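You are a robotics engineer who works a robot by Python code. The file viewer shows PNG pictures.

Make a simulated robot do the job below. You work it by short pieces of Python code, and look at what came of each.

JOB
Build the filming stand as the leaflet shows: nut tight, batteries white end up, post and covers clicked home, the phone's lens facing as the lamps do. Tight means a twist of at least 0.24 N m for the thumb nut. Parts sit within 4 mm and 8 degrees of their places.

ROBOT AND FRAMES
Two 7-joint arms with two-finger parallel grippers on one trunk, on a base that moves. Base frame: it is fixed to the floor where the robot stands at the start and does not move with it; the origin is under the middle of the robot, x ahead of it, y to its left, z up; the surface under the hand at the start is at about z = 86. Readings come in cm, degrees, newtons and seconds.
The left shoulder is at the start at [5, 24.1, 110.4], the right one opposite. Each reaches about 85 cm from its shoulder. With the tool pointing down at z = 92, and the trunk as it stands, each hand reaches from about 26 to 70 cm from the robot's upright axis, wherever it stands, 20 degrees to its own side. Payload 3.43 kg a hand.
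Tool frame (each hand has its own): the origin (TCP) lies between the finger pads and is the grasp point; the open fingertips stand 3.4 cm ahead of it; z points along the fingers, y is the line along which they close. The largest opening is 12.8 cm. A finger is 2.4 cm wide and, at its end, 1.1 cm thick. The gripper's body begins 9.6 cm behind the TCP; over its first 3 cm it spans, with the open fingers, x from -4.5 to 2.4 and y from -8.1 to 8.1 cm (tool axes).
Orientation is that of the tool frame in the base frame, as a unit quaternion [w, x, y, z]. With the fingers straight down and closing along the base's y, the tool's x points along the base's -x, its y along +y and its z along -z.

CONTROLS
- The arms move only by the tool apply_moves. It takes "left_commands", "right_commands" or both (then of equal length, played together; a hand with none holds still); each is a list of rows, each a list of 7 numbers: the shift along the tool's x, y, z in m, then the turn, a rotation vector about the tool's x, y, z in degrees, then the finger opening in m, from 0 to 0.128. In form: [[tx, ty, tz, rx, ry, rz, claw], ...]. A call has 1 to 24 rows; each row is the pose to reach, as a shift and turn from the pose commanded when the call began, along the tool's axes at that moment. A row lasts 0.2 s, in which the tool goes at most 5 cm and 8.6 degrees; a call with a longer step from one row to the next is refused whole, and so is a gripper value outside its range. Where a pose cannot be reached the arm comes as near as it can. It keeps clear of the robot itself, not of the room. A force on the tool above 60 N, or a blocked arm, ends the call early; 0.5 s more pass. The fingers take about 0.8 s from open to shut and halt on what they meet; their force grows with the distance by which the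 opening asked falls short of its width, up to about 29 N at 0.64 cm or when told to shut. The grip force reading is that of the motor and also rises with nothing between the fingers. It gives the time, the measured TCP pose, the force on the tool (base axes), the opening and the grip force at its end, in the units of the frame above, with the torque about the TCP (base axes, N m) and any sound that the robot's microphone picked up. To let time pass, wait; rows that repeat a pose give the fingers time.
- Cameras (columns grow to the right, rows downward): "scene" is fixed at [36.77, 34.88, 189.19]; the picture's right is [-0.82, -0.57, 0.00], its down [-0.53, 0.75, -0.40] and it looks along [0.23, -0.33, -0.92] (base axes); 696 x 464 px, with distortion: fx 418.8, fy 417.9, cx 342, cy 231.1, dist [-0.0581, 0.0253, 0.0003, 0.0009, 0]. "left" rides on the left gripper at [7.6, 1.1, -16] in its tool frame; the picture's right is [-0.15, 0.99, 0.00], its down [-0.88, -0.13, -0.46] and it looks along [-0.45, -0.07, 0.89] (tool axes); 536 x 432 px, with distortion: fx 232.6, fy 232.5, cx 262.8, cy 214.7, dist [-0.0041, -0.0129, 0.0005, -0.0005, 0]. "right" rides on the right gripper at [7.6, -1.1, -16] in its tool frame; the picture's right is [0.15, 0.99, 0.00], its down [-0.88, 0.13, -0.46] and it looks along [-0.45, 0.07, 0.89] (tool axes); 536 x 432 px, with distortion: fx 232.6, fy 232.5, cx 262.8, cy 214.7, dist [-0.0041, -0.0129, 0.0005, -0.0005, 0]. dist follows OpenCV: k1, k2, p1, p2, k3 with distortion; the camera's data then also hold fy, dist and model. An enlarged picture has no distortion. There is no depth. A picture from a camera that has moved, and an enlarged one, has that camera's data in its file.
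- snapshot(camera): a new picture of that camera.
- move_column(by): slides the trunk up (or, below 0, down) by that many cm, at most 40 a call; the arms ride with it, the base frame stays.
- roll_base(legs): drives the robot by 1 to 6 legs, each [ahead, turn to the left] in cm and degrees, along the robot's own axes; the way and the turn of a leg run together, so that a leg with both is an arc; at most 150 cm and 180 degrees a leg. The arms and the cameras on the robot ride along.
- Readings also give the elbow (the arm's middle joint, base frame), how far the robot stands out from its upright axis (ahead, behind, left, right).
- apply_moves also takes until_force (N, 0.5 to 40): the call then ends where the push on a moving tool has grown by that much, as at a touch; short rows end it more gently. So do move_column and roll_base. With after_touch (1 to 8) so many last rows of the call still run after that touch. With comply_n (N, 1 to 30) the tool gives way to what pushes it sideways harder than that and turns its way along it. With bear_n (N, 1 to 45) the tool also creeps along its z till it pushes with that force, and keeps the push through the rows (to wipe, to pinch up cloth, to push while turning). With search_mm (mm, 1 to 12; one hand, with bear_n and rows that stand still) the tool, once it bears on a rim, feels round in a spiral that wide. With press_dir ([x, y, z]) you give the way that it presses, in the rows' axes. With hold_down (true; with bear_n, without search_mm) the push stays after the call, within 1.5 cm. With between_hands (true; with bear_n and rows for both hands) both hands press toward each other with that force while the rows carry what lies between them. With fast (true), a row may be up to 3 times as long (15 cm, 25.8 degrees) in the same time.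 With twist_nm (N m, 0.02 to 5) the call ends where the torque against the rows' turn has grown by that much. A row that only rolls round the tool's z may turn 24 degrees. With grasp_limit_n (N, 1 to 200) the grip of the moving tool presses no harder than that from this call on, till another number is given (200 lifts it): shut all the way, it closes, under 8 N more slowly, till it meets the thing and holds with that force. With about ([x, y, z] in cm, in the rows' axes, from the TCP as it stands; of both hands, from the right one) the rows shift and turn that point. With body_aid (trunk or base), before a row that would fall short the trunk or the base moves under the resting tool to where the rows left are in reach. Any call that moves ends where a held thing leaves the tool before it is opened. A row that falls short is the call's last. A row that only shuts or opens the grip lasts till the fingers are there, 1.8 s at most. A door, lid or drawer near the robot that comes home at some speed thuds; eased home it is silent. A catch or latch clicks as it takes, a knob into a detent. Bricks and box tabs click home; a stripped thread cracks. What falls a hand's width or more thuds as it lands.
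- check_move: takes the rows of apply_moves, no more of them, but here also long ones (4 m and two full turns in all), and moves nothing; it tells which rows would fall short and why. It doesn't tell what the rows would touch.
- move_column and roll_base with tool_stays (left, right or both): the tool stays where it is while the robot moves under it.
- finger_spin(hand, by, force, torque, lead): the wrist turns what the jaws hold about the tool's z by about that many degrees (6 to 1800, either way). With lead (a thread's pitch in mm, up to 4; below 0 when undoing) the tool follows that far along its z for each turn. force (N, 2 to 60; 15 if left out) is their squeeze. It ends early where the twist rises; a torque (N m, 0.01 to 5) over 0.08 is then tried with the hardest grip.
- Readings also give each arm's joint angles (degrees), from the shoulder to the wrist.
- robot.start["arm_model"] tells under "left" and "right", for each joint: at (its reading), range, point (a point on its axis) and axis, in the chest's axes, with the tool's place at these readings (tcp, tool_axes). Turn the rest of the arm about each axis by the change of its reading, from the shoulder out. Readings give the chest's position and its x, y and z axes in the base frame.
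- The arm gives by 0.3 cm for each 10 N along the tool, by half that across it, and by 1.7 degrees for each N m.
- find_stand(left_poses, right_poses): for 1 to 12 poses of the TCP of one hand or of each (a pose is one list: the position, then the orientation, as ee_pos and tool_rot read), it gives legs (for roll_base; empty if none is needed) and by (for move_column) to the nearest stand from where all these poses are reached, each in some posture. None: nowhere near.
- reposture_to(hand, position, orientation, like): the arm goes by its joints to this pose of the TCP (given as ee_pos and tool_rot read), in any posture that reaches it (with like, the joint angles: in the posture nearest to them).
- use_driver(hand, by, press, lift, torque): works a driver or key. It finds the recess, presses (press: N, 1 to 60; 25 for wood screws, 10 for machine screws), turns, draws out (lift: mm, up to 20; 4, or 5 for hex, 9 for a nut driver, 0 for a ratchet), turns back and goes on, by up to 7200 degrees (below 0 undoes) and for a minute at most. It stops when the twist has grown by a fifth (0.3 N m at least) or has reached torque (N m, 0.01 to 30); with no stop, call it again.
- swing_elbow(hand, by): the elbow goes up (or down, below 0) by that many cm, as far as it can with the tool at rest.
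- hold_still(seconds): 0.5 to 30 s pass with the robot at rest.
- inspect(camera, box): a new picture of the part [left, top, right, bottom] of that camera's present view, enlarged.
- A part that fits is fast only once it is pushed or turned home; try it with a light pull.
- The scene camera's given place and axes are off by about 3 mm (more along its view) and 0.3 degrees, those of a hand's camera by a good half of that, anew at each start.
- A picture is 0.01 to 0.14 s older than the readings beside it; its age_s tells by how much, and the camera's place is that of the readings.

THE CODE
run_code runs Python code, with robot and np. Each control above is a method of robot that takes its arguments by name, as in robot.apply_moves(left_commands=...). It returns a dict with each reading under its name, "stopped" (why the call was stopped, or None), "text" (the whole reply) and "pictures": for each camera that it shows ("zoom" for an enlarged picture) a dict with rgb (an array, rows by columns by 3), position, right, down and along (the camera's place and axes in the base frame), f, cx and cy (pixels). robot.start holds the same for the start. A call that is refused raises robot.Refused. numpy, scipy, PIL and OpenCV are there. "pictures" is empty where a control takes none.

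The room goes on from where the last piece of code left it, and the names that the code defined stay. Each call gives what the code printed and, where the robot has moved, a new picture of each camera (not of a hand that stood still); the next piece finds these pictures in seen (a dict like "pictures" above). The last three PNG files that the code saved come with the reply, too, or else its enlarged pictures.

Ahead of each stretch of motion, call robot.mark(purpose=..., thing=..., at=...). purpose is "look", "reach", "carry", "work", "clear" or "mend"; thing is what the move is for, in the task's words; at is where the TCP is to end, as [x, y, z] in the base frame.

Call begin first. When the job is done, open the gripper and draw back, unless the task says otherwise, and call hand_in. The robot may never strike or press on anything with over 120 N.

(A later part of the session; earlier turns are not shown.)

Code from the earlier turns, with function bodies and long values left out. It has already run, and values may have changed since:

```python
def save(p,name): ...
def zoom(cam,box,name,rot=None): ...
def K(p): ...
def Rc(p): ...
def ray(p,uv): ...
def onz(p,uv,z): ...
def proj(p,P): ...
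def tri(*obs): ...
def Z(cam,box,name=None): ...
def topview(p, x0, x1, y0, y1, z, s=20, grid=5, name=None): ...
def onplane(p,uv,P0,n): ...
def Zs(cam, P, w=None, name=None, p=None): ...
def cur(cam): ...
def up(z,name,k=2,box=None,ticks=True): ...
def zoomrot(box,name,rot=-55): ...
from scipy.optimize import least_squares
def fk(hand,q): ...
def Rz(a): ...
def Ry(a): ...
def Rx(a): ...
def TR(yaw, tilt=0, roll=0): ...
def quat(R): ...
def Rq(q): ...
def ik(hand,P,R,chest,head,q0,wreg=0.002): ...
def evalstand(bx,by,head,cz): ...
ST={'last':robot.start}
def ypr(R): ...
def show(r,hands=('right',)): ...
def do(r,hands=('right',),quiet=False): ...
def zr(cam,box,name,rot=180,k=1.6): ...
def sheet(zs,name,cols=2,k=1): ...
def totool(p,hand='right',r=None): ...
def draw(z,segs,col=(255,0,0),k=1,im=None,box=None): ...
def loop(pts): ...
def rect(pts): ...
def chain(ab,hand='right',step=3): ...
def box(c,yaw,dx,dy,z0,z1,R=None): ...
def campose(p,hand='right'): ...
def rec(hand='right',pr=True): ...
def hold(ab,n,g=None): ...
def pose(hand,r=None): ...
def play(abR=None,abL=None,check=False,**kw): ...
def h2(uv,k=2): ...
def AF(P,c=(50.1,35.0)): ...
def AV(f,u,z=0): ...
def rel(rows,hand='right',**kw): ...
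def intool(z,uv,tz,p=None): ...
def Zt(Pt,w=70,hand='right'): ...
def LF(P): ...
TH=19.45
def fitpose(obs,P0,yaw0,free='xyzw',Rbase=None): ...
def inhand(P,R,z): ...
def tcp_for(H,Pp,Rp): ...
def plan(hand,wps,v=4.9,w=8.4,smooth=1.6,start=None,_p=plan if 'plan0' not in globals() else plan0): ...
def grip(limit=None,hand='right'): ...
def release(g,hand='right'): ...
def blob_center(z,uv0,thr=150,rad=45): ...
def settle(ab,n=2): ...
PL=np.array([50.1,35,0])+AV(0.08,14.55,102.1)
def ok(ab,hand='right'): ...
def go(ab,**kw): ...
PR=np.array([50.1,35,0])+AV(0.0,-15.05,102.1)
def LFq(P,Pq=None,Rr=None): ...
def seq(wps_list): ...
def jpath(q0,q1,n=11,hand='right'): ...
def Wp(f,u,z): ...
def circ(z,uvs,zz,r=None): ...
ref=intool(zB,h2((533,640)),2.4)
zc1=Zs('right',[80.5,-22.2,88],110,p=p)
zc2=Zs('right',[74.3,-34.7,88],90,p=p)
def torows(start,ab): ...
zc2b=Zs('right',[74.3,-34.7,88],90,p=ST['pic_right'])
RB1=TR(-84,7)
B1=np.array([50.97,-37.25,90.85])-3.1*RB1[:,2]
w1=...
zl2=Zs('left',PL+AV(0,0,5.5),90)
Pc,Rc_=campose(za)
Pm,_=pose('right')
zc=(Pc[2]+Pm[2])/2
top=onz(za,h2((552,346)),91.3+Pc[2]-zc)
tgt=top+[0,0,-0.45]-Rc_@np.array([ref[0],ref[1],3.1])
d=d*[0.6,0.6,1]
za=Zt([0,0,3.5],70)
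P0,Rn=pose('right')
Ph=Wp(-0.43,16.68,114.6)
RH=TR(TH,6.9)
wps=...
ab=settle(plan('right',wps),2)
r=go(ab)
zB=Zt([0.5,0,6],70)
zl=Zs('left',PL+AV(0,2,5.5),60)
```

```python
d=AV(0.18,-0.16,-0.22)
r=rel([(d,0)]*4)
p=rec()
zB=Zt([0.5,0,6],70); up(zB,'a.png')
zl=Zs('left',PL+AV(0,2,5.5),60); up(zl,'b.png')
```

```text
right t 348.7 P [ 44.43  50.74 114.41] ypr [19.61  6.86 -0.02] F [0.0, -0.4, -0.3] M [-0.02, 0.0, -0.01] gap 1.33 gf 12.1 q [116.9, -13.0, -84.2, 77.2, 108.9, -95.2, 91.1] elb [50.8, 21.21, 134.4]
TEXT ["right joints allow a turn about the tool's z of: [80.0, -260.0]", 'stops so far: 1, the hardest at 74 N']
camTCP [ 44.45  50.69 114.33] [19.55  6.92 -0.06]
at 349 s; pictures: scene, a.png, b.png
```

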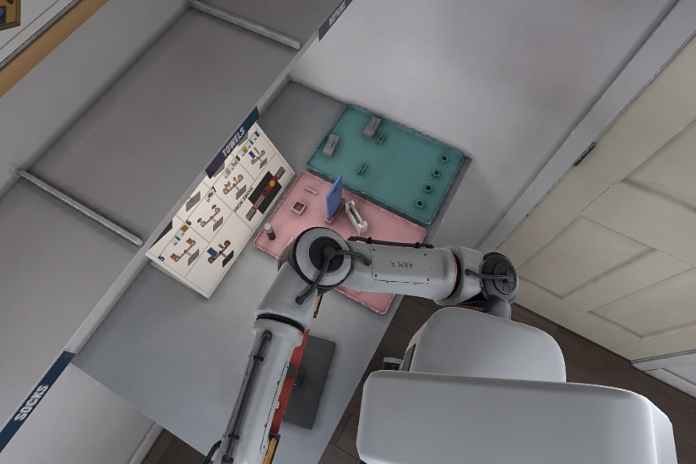

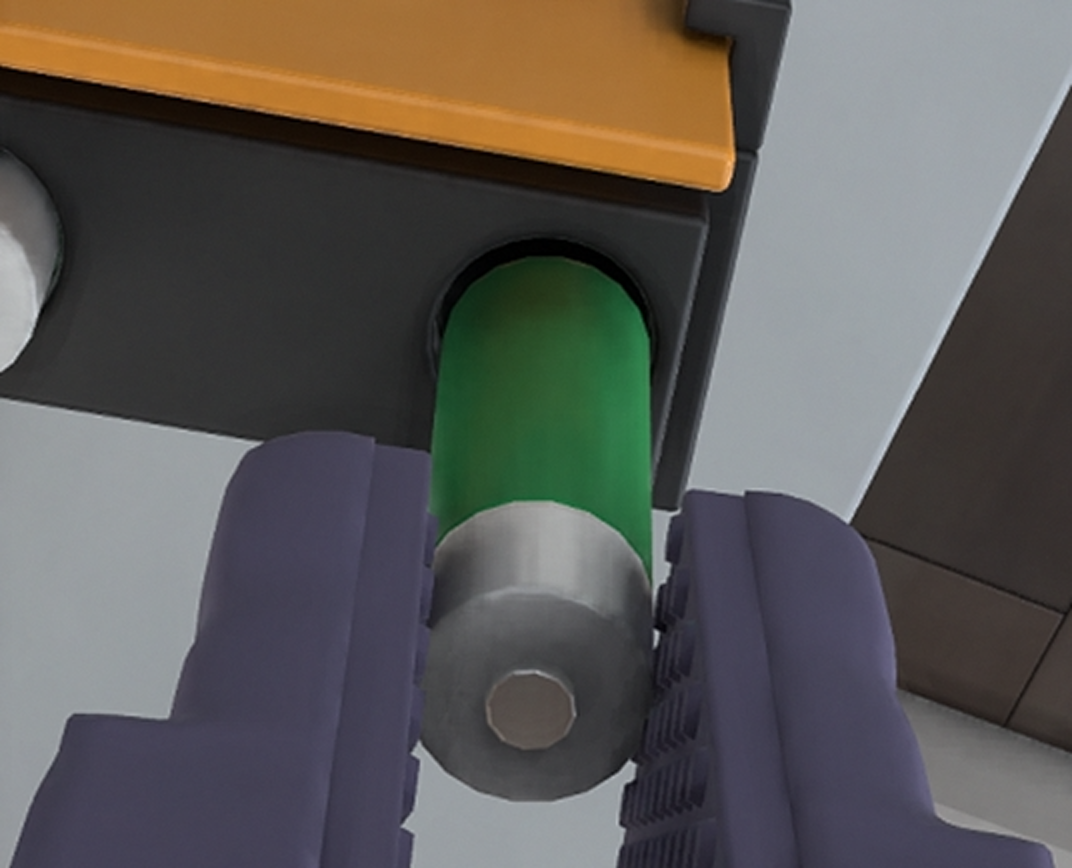

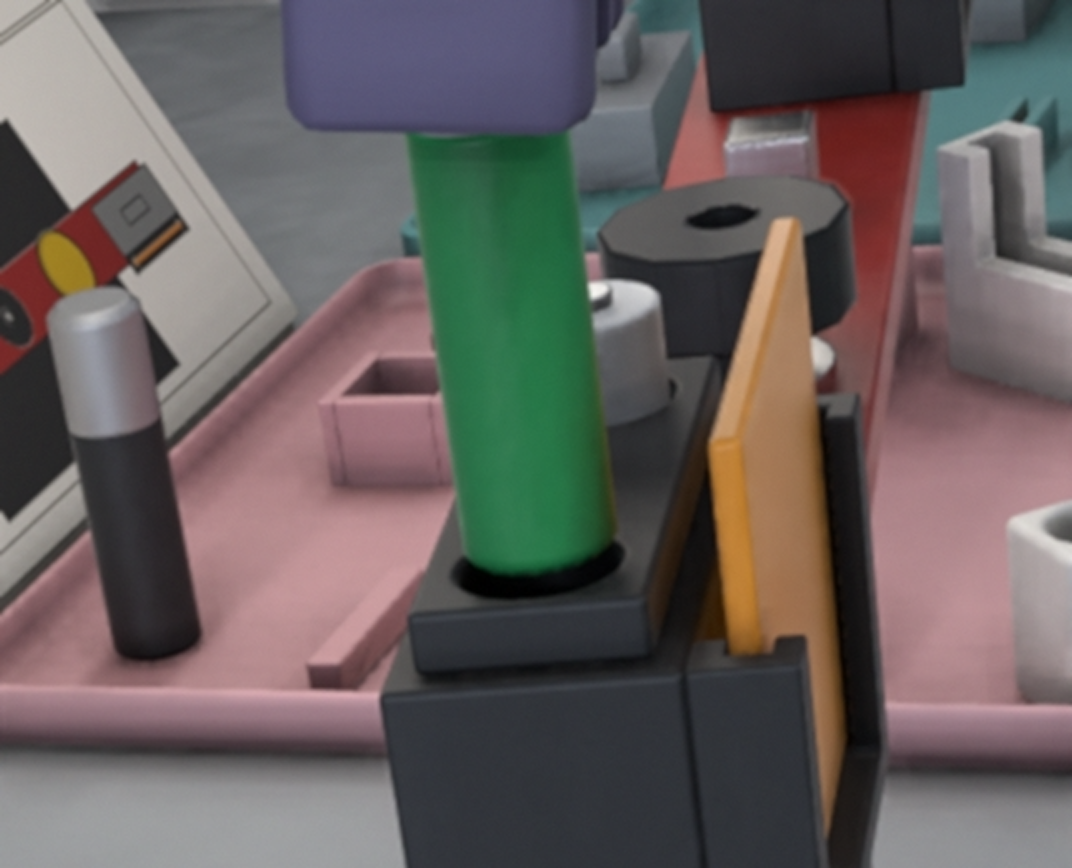

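```python
robot.mark(purpose='carry',thing='battery',at=[44.45,50.7,110.4])
rows=[(AV(-0.008*k,0,-k),0) for k in (0.15,0.4,0.8,1.3,1.8,2.3,2.8,3.2,3.5,3.75,3.95)]
r=rel(rows,until_force=3.0)
p=rec()
z=Zt([0,0,4],70); up(z,'a.png'); 
zl=Zs('left',PL+AV(0,0,5.5),90); up(zl,'b.png')
```

```text
right t 351.4 P [ 44.24  50.72 110.44] ypr [19.61  6.84 -0.14] F [0.2, 0.9, -0.2] M [0.0, 0.03, 0.0] gap 1.33 gf 11.7 q [114.4, -12.7, -87.9, 80.9, 107.2, -90.9, 93.1] elb [51.44, 21.62, 133.13]
TEXT ["right joints allow a turn about the tool's z of: [80.0, -260.0]", 'stops so far: 1, the hardest at 74 N']
camTCP [ 44.32  50.71 110.42] [19.62  6.9   0.01]
at 351 s; pictures: scene, right, a.png, b.png
```

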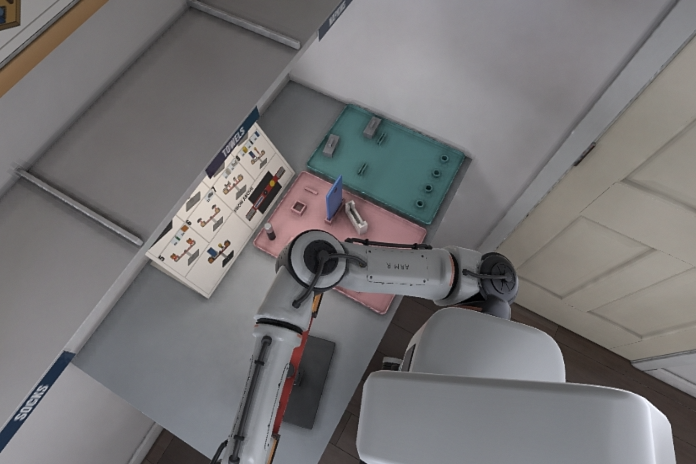

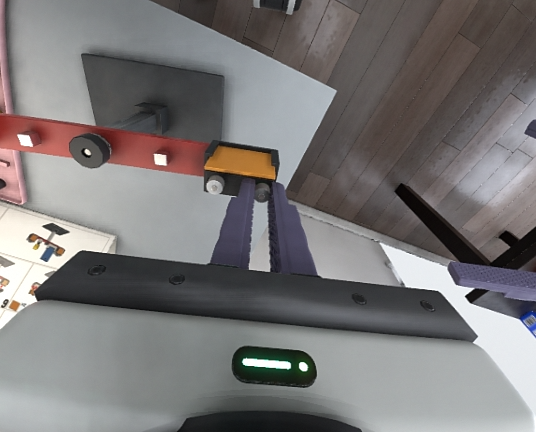

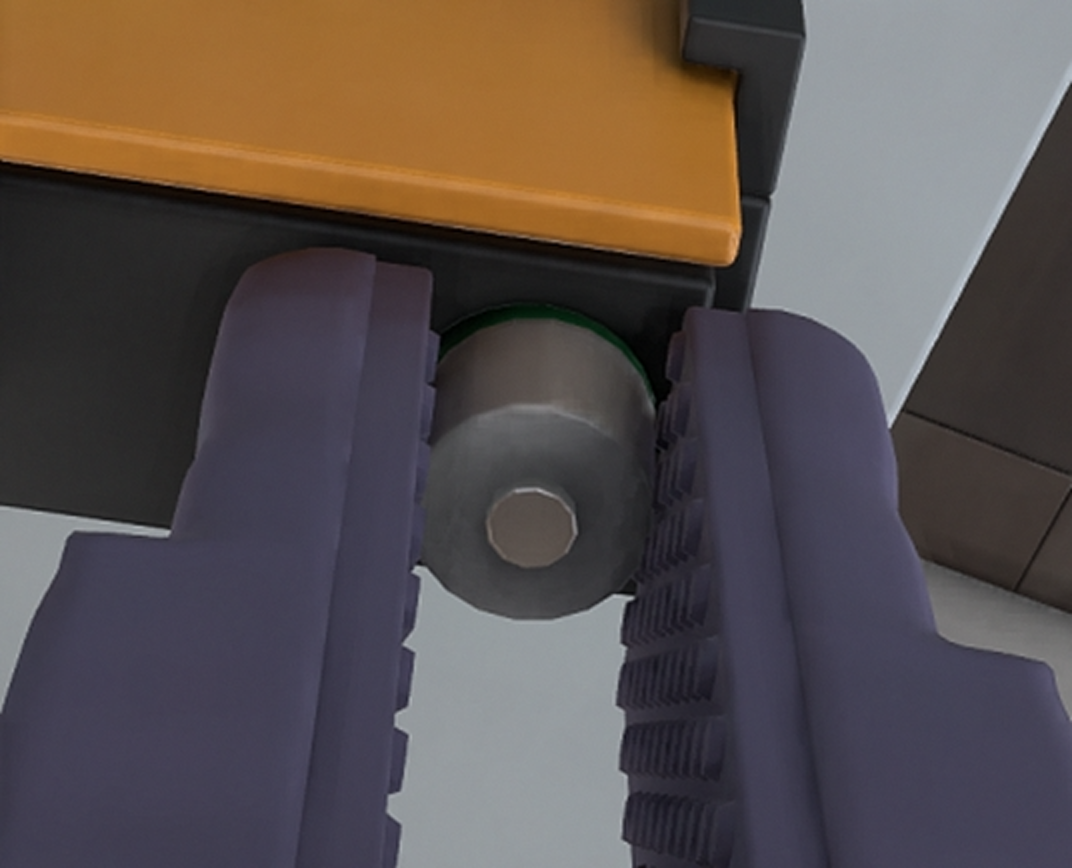

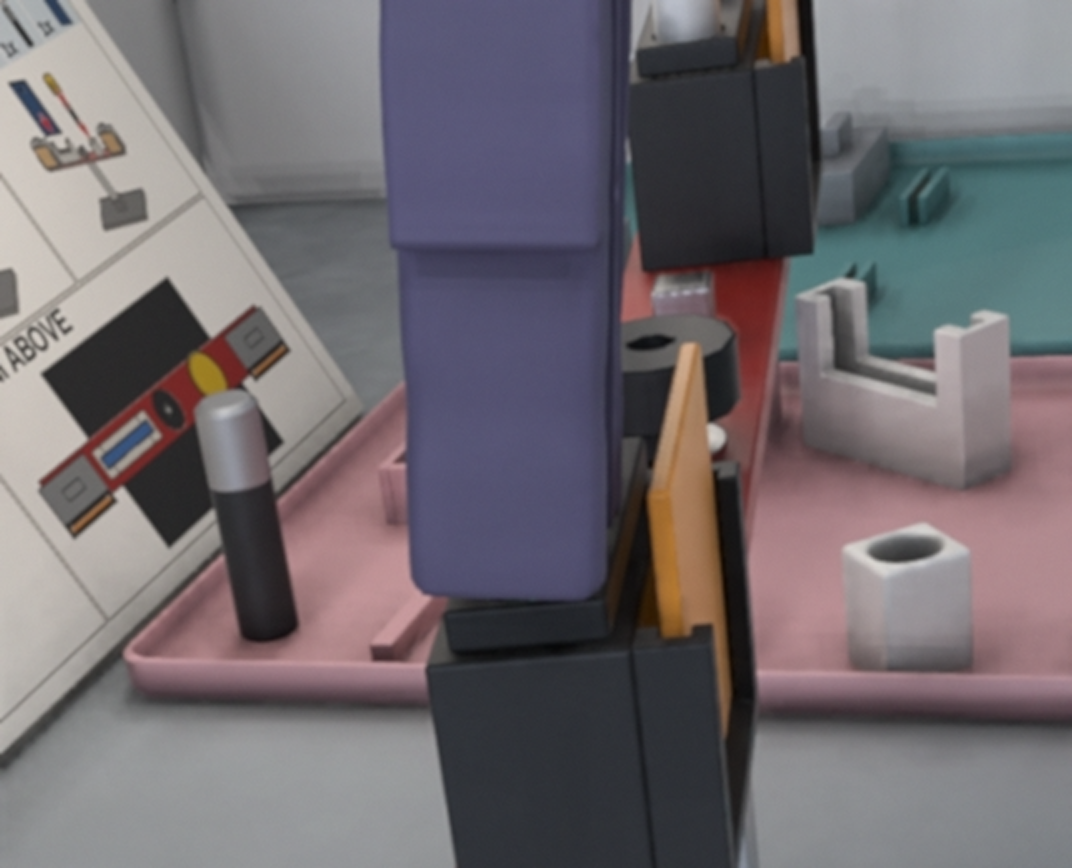

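```python
def boxfit(obs,x0):
    def f(x):
        R=Rz(x[2]); out=[]
        for p,uv,(sx,sy,sz) in obs:
            out.append(proj(p,np.array([x[0],x[1],86.35])+R@np.array([sx*x[3]/2,sy*x[4]/2,sz*x[5]]))[0]-h2(uv))
        return np.concatenate(out)
    o=least_squares(f,x0); print(o.x.round(2),np.sqrt((o.fun**2).mean()).round(2)); return o.x
c1=boxfit([(zc1,(333,88),(-1,1,0)),(zc1,(197,790),(-1,-1,0)),(zc1,(441,44),(-1,1,1)),(zc1,(277,812),(-1,-1,1)),(zc1,(746,43),(1,1,1)),(zc1,(543,808),(1,-1,1))],[80.5,-22.2,12,2.8,6.6,2])
for zz in (89.1,89.2,89.3,89.4): print(zz,rect([onz(zc1,h2(u),zz) for u in [(563,303),(638,303),(566,590),(492,588)]]))
print(onz(zc1,h2((495,322)),86.35+c1[5]),onz(zc1,h2((434,588)),86.35+c1[5]))
up(zc2b,'a.png')
```

```text
[ 80.06 -22.37  15.13   2.74   6.52   2.03] 0.59
89.1 (array([ 80.28, -22.28,  89.1 ]), array([0.68, 2.38, 0.72, 2.36]), array([14.6, 15.6, 13.2, 14.8]), 15.09)
89.2 (array([ 80.23, -22.3 ,  89.2 ]), array([0.68, 2.36, 0.71, 2.35]), array([14.6, 15.6, 13.2, 14.8]), 15.09)
89.3 (array([ 80.17, -22.31,  89.3 ]), array([0.68, 2.35, 0.71, 2.34]), array([14.6, 15.6, 13.2, 14.8]), 15.09)
89.4 (array([ 80.12, -22.33,  89.4 ]), array([0.67, 2.34, 0.71, 2.33]), array([14.6, 15.6, 13.2, 14.8]), 15.09)
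[ 79.47304931 -21.37374539  88.38150137] [ 80.07587156 -23.57030694  88.38150137]
at 351 s; pictures: a.png
```

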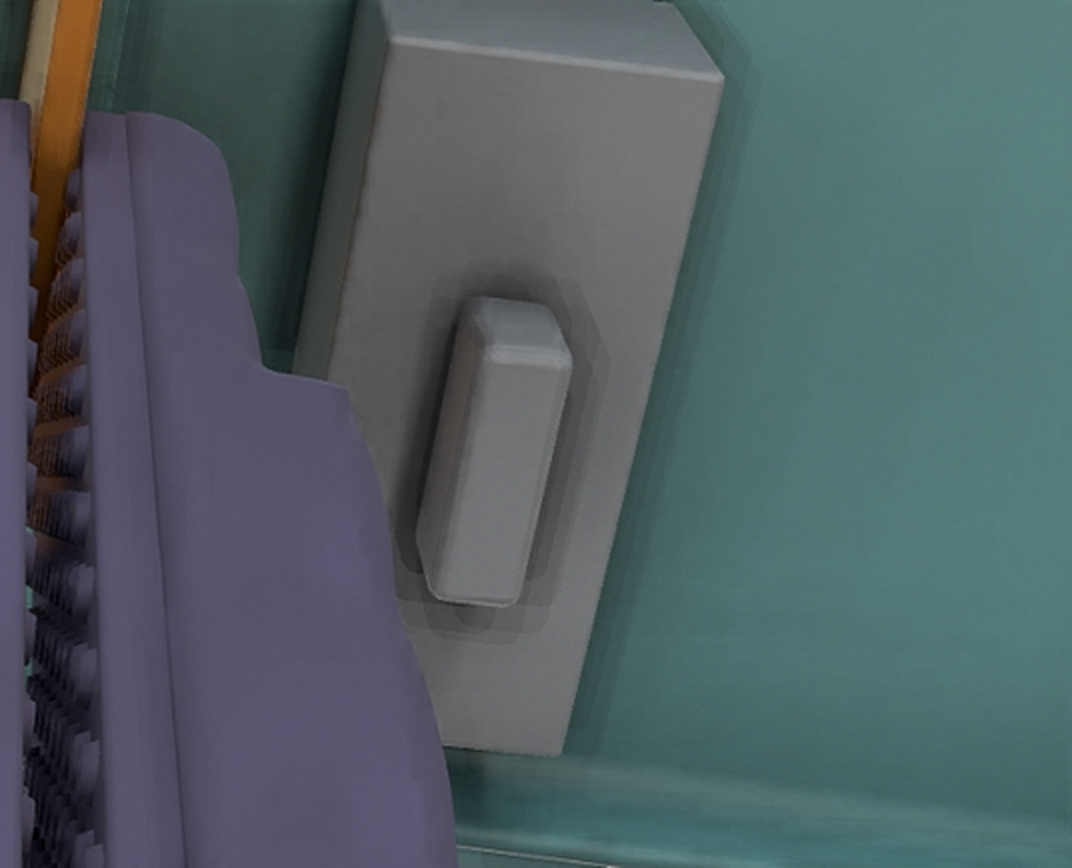

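```python
c2=boxfit([(zc2,(388,9),(-1,1,0)),(zc2,(673,41),(1,1,0)),(zc2,(405,67),(-1,1,1)),(zc2,(718,105),(1,1,1)),(zc2b,(389,40),(-1,1,1)),(zc2b,(725,78),(1,1,1)),(zc2b,(562,755),(1,-1,1))],[74.3,-34.7,6,2.8,6.6,2])
for zz in (89.3,89.4,89.5): print(zz,rect([onz(zc2b,h2(u),zz) for u in [(484,348),(571,356),(518,607),(432,600)]]))
P0,_=pose('right')
C1=np.array([80.15,-22.33,91.95]); RC1=TR(105.1)
w1=[dict(P=P0+[0,0,3.0],v=2.0),dict(P=Wp(-3,6,113.6),R=TR(30,5)),dict(P=Wp(-5,-22,113),R=TR(55,2)),dict(P=[56,-1,104],R=TR(72)),dict(P=[61,-16,102],R=TR(90)),dict(P=[73,-21.5,98.5],R=TR(103)),dict(P=C1+[-0.3,0,3.6],R=RC1,v=4),dict(P=C1+[0,0,2.5],v=1.5),dict(P=C1+[0,0,1.7],v=0.9)]
ab=settle(plan('right',w1),2); print(len(ab),ok(ab)); chain(ab,step=3)
PhR=Wp(0,-15.0,113.4)
w2=[dict(P=C1,t=1),dict(P=C1+[0,0,2.5],v=2),dict(P=[72,-20.5,98.5]),dict(P=[60,-15,101]),dict(P=[55.5,-1,104],R=TR(TH+90)),dict(P=Wp(-0.5,-25,115)),dict(P=PhR+[0,0,1.2]),dict(P=PhR-[0,0,2]),dict(P=PhR+[0,0,2]),dict(P=PL+[0,0,13])]
ab2=seq([w1,w2]); print(len(ab2),ok(ab2))
```

```text
[ 73.81 -34.62   7.3    2.76   6.54   1.79] 2.49
89.3 (array([ 73.77, -34.62,  89.3 ]), array([0.72, 2.35, 0.74, 2.36]), array([8.7, 8.2, 9.1, 7.6]), 8.0)
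89.4 (array([ 73.74, -34.58,  89.4 ]), array([0.71, 2.34, 0.74, 2.35]), array([8.7, 8.2, 9.1, 7.6]), 8.0)
89.5 (array([ 73.71, -34.54,  89.5 ]), array([0.71, 2.33, 0.73, 2.34]), array([8.7, 8.2, 9.1, 7.6]), 8.0)
27 True
[ 44.3  50.7 111. ] 0.0 [115. -12. -87.  81. 108. -91.  93.] elb [ 51.  21. 133.] wr [ 42.  50. 134.]
[ 45.   43.2 113.5] 0.0 [116.   2. -83.  97. 111. -94.  90.] elb [ 55.  15. 134.] wr [ 43.  42. 137.]
[ 48.1  29.4 113.4] 0.0 [112.  28. -78. 119. 114. -98.  75.] elb [ 58.   1. 131.] wr [ 47.  28. 137.]
[ 51.8  15.8 113. ] 0.0 [ 108.   57.  -73.  129.  117. -106.   45.] elb [ 53. -13. 127.] wr [ 51.  15. 137.]
[ 54.9   3.7 107.1] 0.0 [ 101.   84.  -78.  133.  107. -105.    4.] elb [ 43. -23. 122.] wr [ 55.   3. 131.]
[ 58.6  -8.9 103. ] 0.0 [  97.  101.  -84.  121.   96. -102.  -42.] elb [ 35. -26. 120.] wr [ 59.  -9. 127.]
[ 66.8 -18.6 100.3] 0.0 [ 94.  96. -87.  94.  90. -97. -80.] elb [ 38. -25. 120.] wr [ 67. -19. 124.]
[ 78.1 -22.1  96.2] 0.0 [  89.   74.  -89.   54.   90.  -89. -105.] elb [ 48. -20. 120.] wr [ 78. -22. 120.]
[ 80.2 -22.3  93.7] 0.0 [  85.   68.  -90.   44.   92.  -86. -110.] elb [ 51. -18. 119.] wr [ 80. -22. 117.]
[ 80.2 -22.3  93.7] 0.0 [  85.   68.  -90.   44.   92.  -86. -110.] elb [ 51. -18. 119.] wr [ 80. -22. 117.]
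50 True
at 351 s; pictures: scene
```

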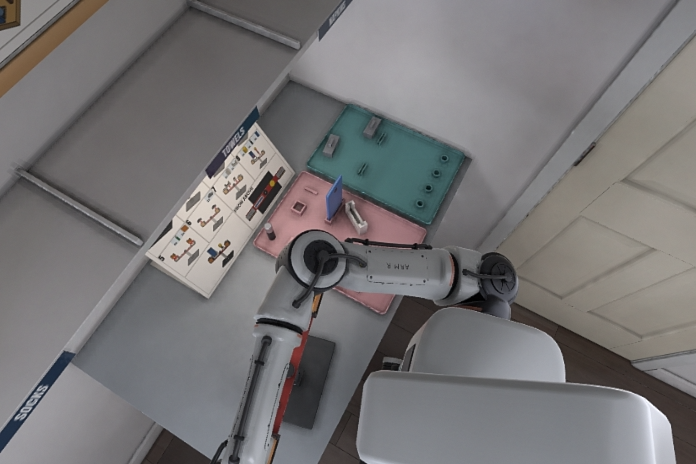

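```python
ps=cur('scene'); pl=cur('left')
print('leaflet bottom right',onz(ps,(295,178),86),'bottom left',onz(ps,(208,298),86))
zs=Z('scene',[230,100,350,200]); up(zs,'a.png',k=1.5)
for zz in (100,105,110): print(zz,onz(ps,(258,122),zz))
print(tri((ps,(258,122)),(pl,(209,62))))
```

```text
leaflet bottom right [82.99320667 -7.73971493 86.        ] bottom left [79.69200702 32.72558114 86.        ]
100 [ 95.26529992  -9.94320509 100.        ]
105 [ 91.98604777  -7.43041189 105.        ]
110 [ 88.70679562  -4.91761869 110.        ]
(array([ 90.48,  -2.21, 112.04]), [3.42, 3.42])
at 351 s; pictures: a.png
```

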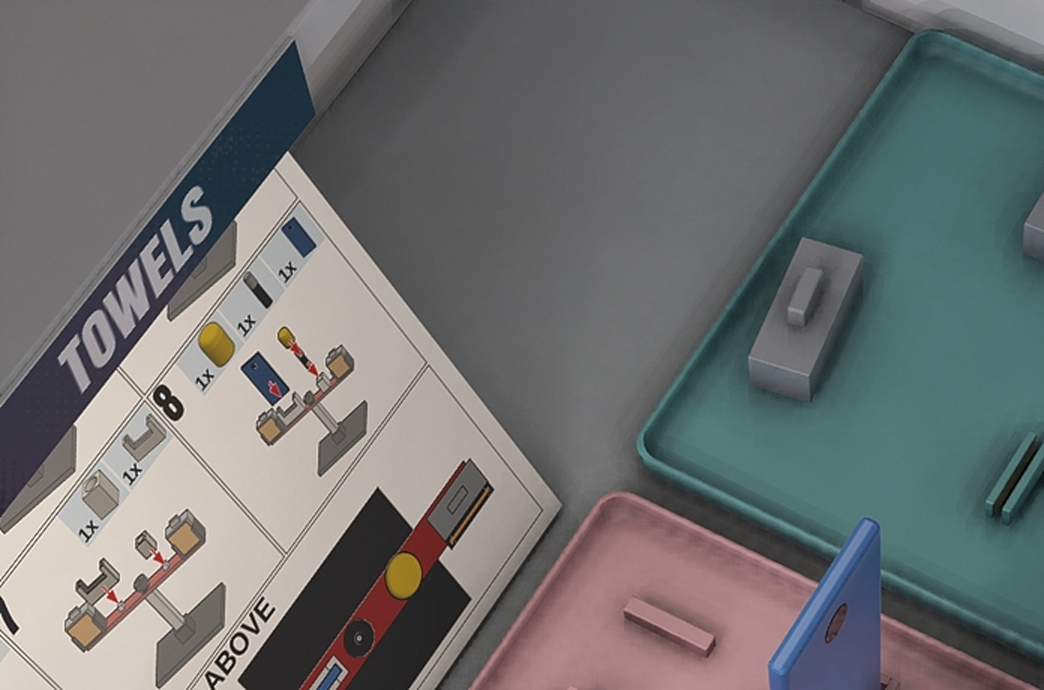

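```python
robot.mark(purpose='clear',thing='battery',at=[44.3,50.7,113.4])
r=release(2.6)
ab=settle(plan('right',w1),2)
robot.mark(purpose='reach',thing='cover',at=C1.tolist())
r=go(ab)
p=rec()
za=Zt([0,0,5],110); up(za,'a.png')
zl2=Zs('left',PL+AV(0,0,5.5),90); up(zl2,'b.png')
```

```text
right t 352.2 P [ 44.23  50.71 110.43] ypr [19.61  6.86 -0.02] F [0.4, -0.1, 0.9] M [0.01, 0.0, -0.02] gap 2.62 gf 0.1 q [114.4, -12.7, -87.9, 80.9, 107.2, -90.9, 93.1] elb [51.44, 21.62, 133.13]
TEXT ["right joints allow a turn about the tool's z of: [80.0, -260.0]", 'stops so far: 1, the hardest at 74 N']
right t 358.2 P [ 79.96 -22.74  93.71] ypr [105.02   0.16  -0.02] F [-1.3, -0.4, 0.6] M [0.0, 0.02, 0.02] gap 2.62 gf 0.0 q [82.2, 67.7, -84.3, 43.4, 89.2, -86.9, -110.8] elb [50.68, -17.57, 119.06]
TEXT ["right joints allow a turn about the tool's z of: [280.0, -60.0]", 'stops so far: 1, the hardest at 74 N']
camTCP [ 80.06 -22.5   93.71] [105.18   0.19  -0.  ]
at 358 s; pictures: scene, right, a.png, b.png
```

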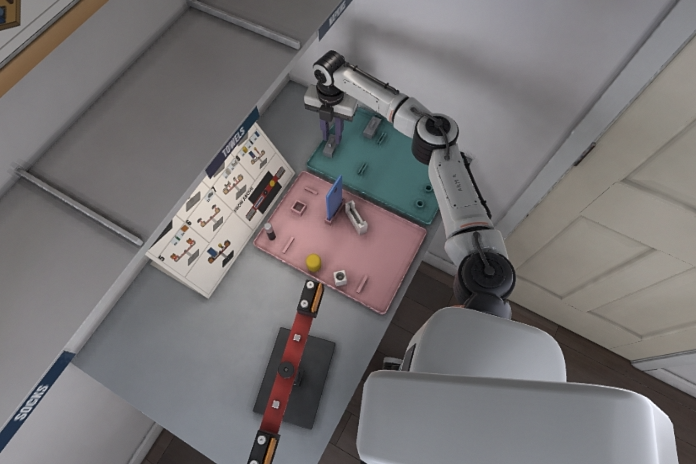

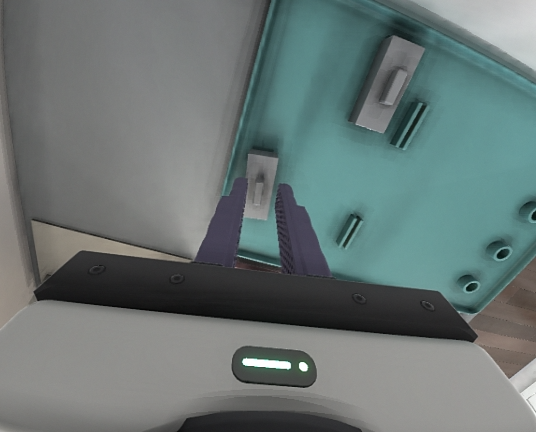

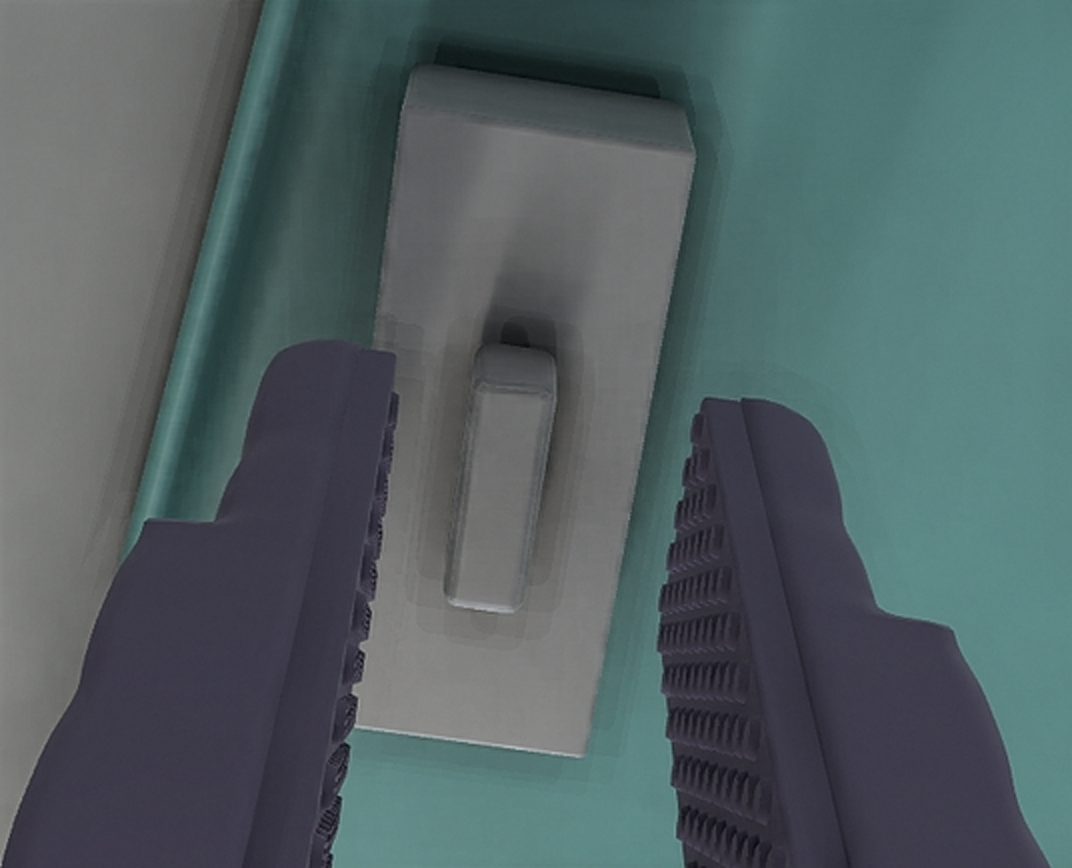

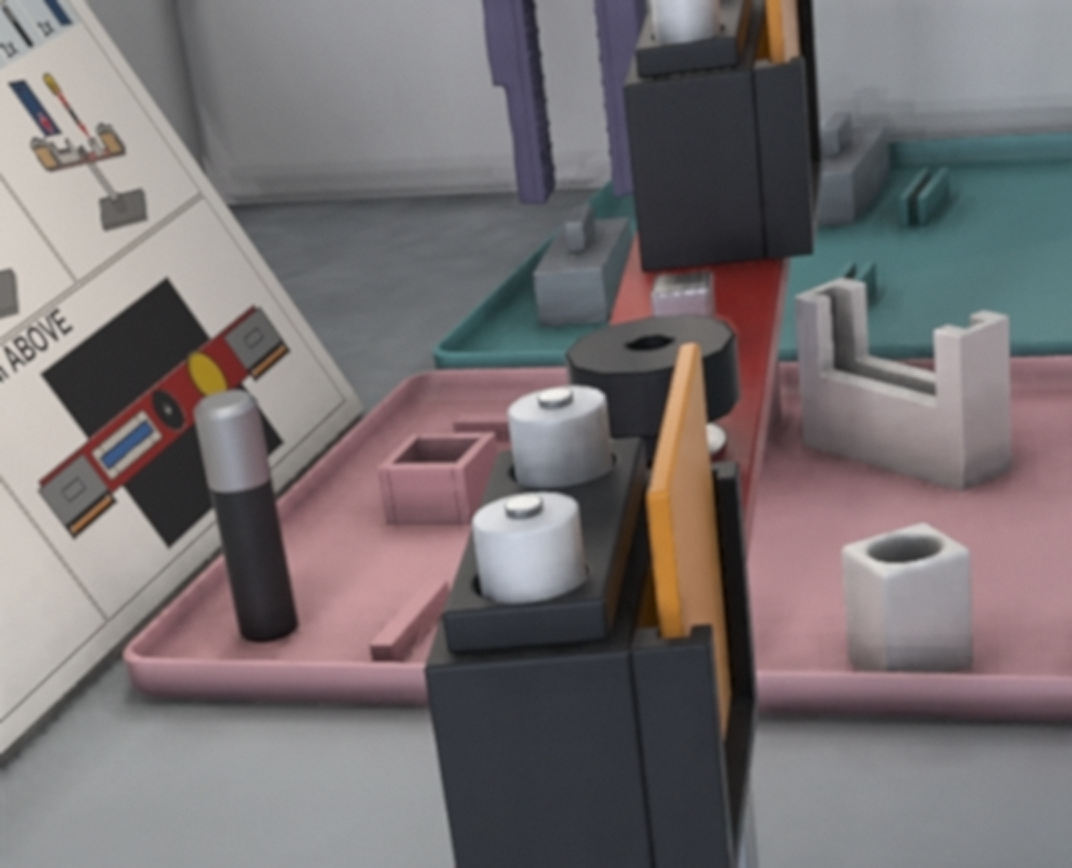

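```python
W_,L_,H_=1.39,3.29,2.03
obs=[(za,h2((401,106)),(W_,-L_,H_)),(za,h2((697,152)),(-W_,-L_,H_)),(za,h2((585,758)),(-W_,L_,H_)),(za,h2((413,63)),(W_,-L_,0)),(za,h2((684,101)),(-W_,-L_,0))]
Pc1,Rc1=fitpose(obs,[80.1,-22.3,86.35],15,'xyzw')
Pc1,Rc1=fitpose(obs,[80.1,-22.3,86.35],15,'xyw')
H=inhand(Pc1,Rc1,za); print(H[0])
for zz in (89.3,89.4): print(zz,rect([onz(za,h2(u),zz) for u in [(473,381),(555,392),(523,614),(446,604)]]))
zc2c=Zs('right',[73.8,-34.6,88],130,p=ST['pic_right']); up(zc2c,'a.png')
```

```text
fit [ 80.21 -22.02  86.33] yaw 15.00 p 0.00 r 0.00 rms px 0.53
fit [ 80.21 -22.03  86.35] yaw 15.00 p 0.00 r 0.00 rms px 0.54
[-0.3878355  -0.27213491  7.35694098]
89.3 (array([ 80.16, -21.93,  89.3 ]), array([0.78, 2.33, 0.77, 2.33]), array([15.6, 15.9, 15.4, 16.2]), 15.97)
89.4 (array([ 80.18, -21.97,  89.4 ]), array([0.78, 2.32, 0.77, 2.32]), array([15.6, 15.9, 15.4, 16.2]), 15.97)
at 358 s; pictures: a.png
```

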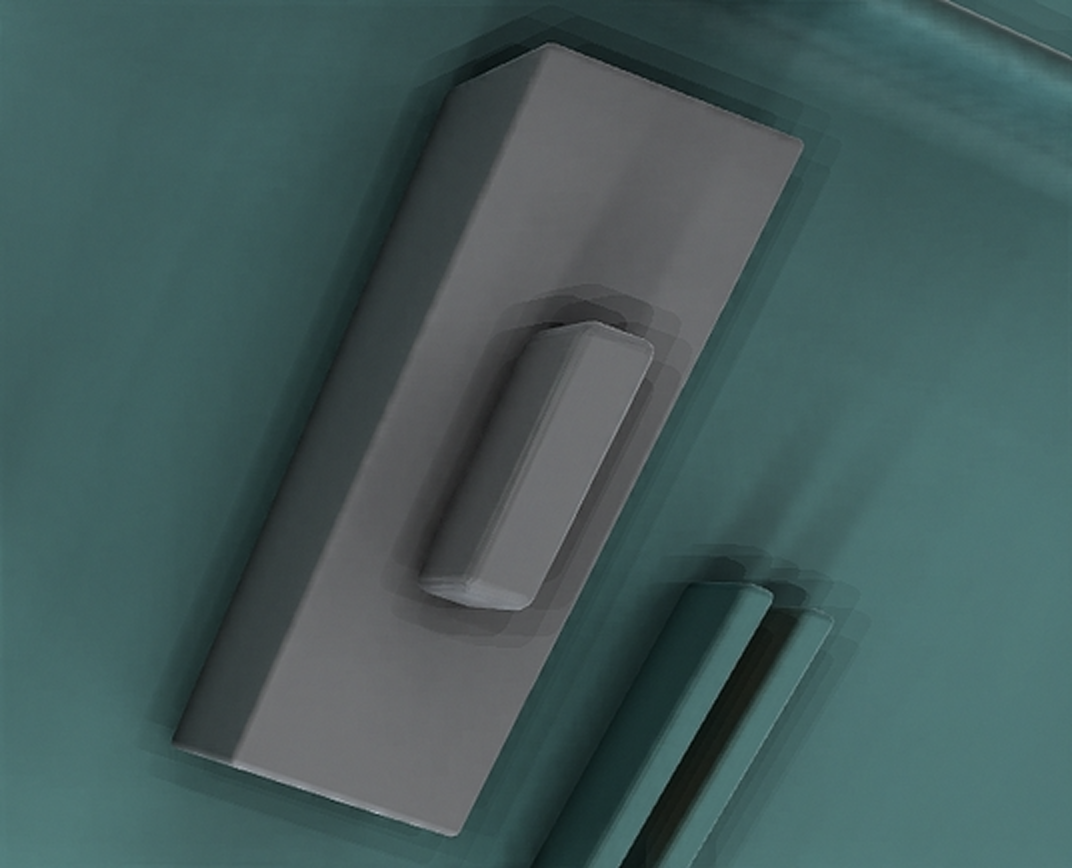

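```python
Pc,Rc_=campose(za)
d=Rc_@np.array([-0.33,-0.2,0]); d[2]=-1.8
r=rel([(d*[1,1,0.5],2.4),(d,2.2),(d,2.2),(d,2.2)],until_force=4)
p=rec(); za=Zt([0,0,4],110); up(za,'a.png')
zl2=Zs('left',[80.2,-22,89],40); up(zl2,'b.png')
```

```text
right t 360.2 P [ 80.21 -22.13  91.89] ypr [105.02   0.16  -0.02] F [1.0, 0.8, 0.4] M [-0.01, 0.05, 0.02] gap 2.18 gf 0.2 q [79.5, 66.9, -84.0, 43.4, 89.9, -84.6, -110.2] elb [50.57, -17.59, 118.15]
TEXT ["right joints allow a turn about the tool's z of: [280.0, -60.0]", 'stops so far: 1, the hardest at 74 N']
camTCP [ 80.1  -21.87  91.8 ] [105.18   0.13   0.04]
at 360 s; pictures: scene, right, a.png, b.png
```

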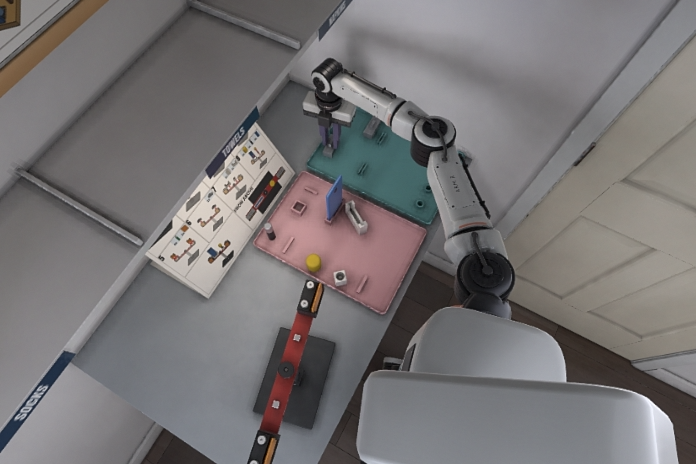

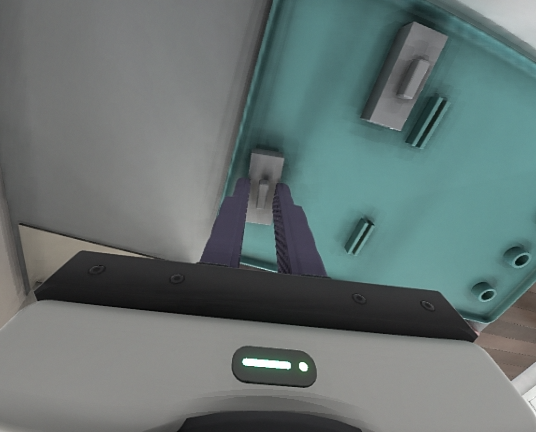

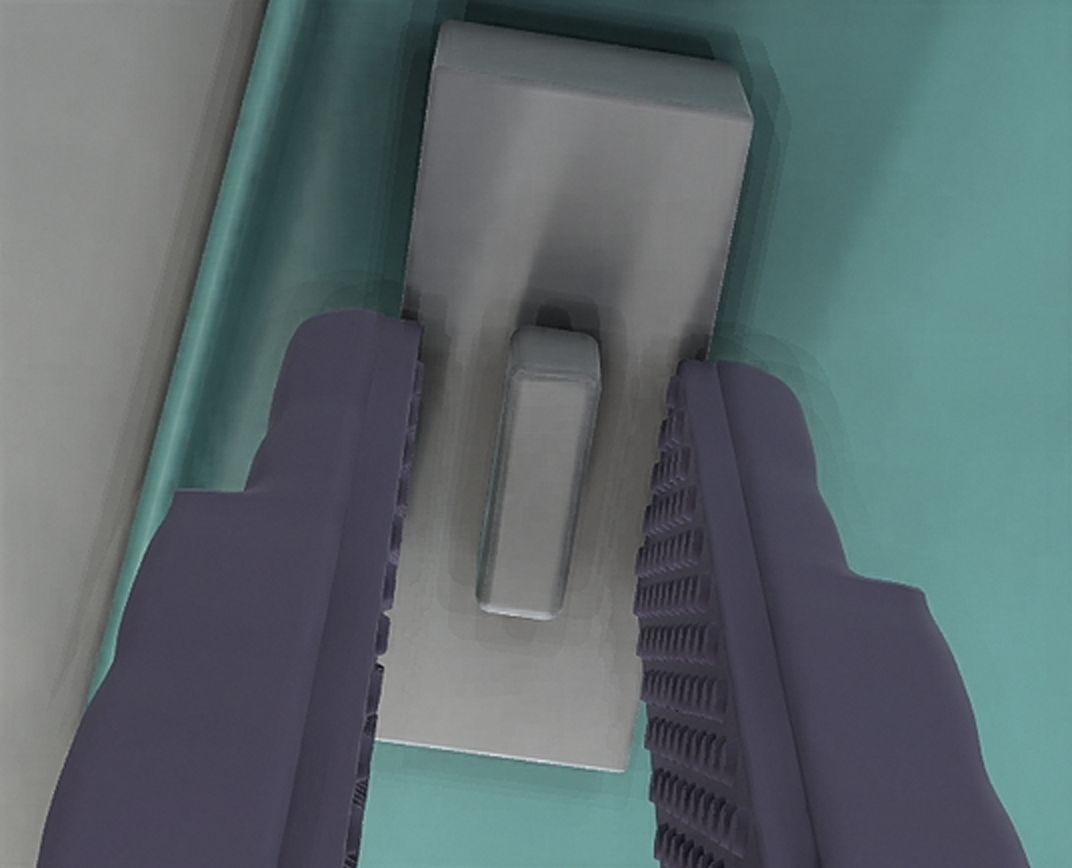

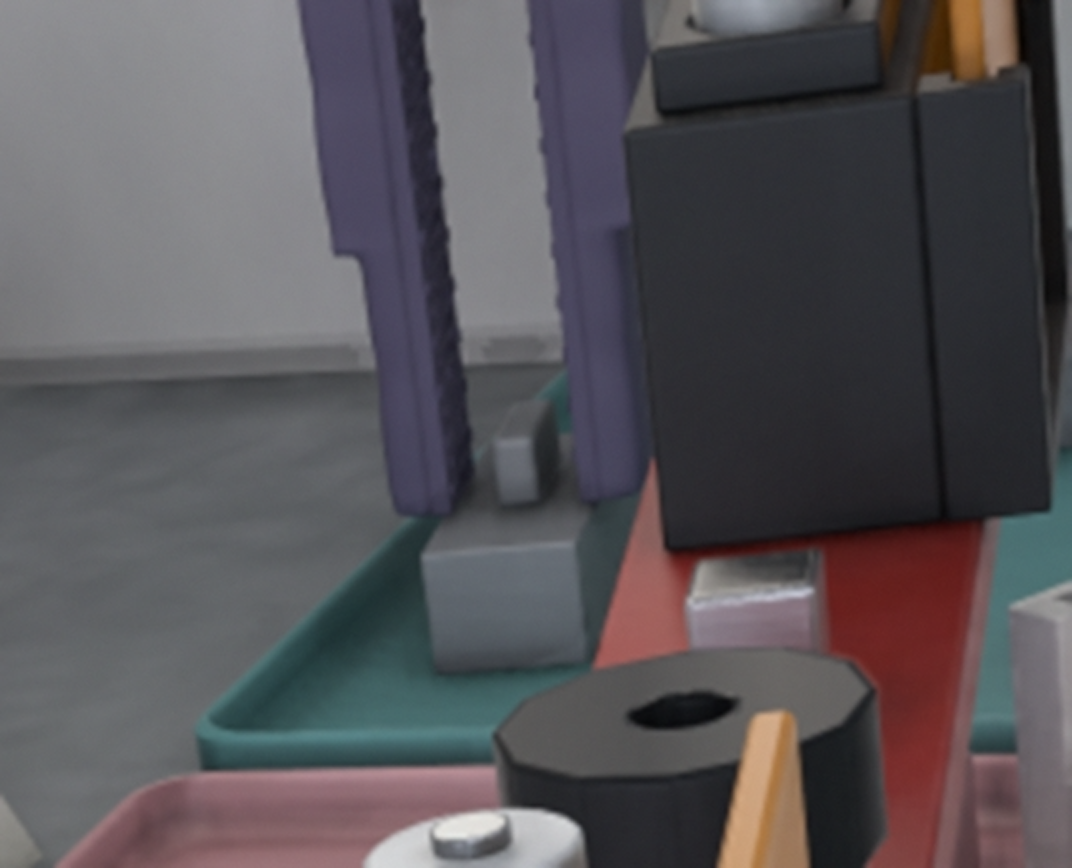

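```python
r=grip(20)
assert 0.55<r['right_finger_gap']<0.9
p=rec(); zg=Zt([0,0,4],110)
P0,_=pose('right')
PhR=Wp(-0.05,-14.85,113.9)
w2=[dict(P=P0+[0,0,2.5],v=2),dict(P=[72,-20.5,98.5]),dict(P=[60,-15,101]),dict(P=[56,-1,104],R=TR(TH+90)),dict(P=Wp(-0.3,-24.5,115.2)),dict(P=PhR+[0,0,1.2]),dict(P=PhR+[0,0,0.5],v=1.2),dict(P=PhR,v=0.5)]
ab=settle(plan('right',w2),2)
print(len(ab),[tuple(AF(a[0]).round(1).tolist()) for a in ab])
robot.mark(purpose='carry',thing='cover',at=PhR.tolist())
r=go(ab)
p=rec()
zB=Zt([0.5,0,6],110); up(zB,'a.png')
zl=Zs('left',PR+AV(0,2,6),60); up(zl,'b.png'); up(zg,'c.png')
```

```text
right t 361.4 P [ 80.21 -22.13  91.89] ypr [105.02   0.16  -0.02] F [0.9, 0.6, 0.1] M [0.02, 0.01, -0.03] gap 0.67 gf 21.5 q [79.5, 67.0, -84.0, 43.4, 89.9, -84.6, -110.2] elb [50.57, -17.59, 118.15]
TEXT ["right joints allow a turn about the tool's z of: [280.0, -60.0]", 'stops so far: 1, the hardest at 74 N']
camTCP [ 80.09 -21.87  91.81] [105.19   0.12   0.04]
20 [(9.3, -63.6, 92.4), (8.7, -63.3, 94.2), (6.0, -61.8, 96.3), (2.4, -59.4, 98.2), (-1.1, -56.5, 99.4), (-4.5, -53.2, 100.2), (-6.7, -49.5, 101.2), (-7.0, -45.0, 102.1), (-6.7, -40.4, 103.1), (-6.1, -36.0, 104.6), (-4.6, -32.6, 107.3), (-2.9, -29.4, 110.4), (-1.3, -26.2, 113.4), (-0.3, -22.2, 115.0), (-0.1, -17.6, 115.1), (-0.1, -15.1, 114.6), (-0.0, -14.8, 114.1), (-0.0, -14.8, 113.9), (-0.0, -14.8, 113.9), (-0.0, -14.8, 113.9)]
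right t 365.5 P [ 55.18  20.92 113.68] ypr [109.06  -0.16   0.03] F [-0.5, -0.1, 0.2] M [0.04, 0.0, -0.01] gap 0.67 gf 20.8 q [113.8, 44.9, -83.9, 116.3, 115.9, -102.6, -15.2] elb [55.32, -8.04, 129.96]
TEXT ["right joints allow a turn about the tool's z of: [220.0, -160.0]", 'stops so far: 1, the hardest at 74 N']
camTCP [ 55.1   21.01 113.88] [109.06  -0.12   0.13]
at 366 s; pictures: scene, right, a.png, b.png, c.png
```

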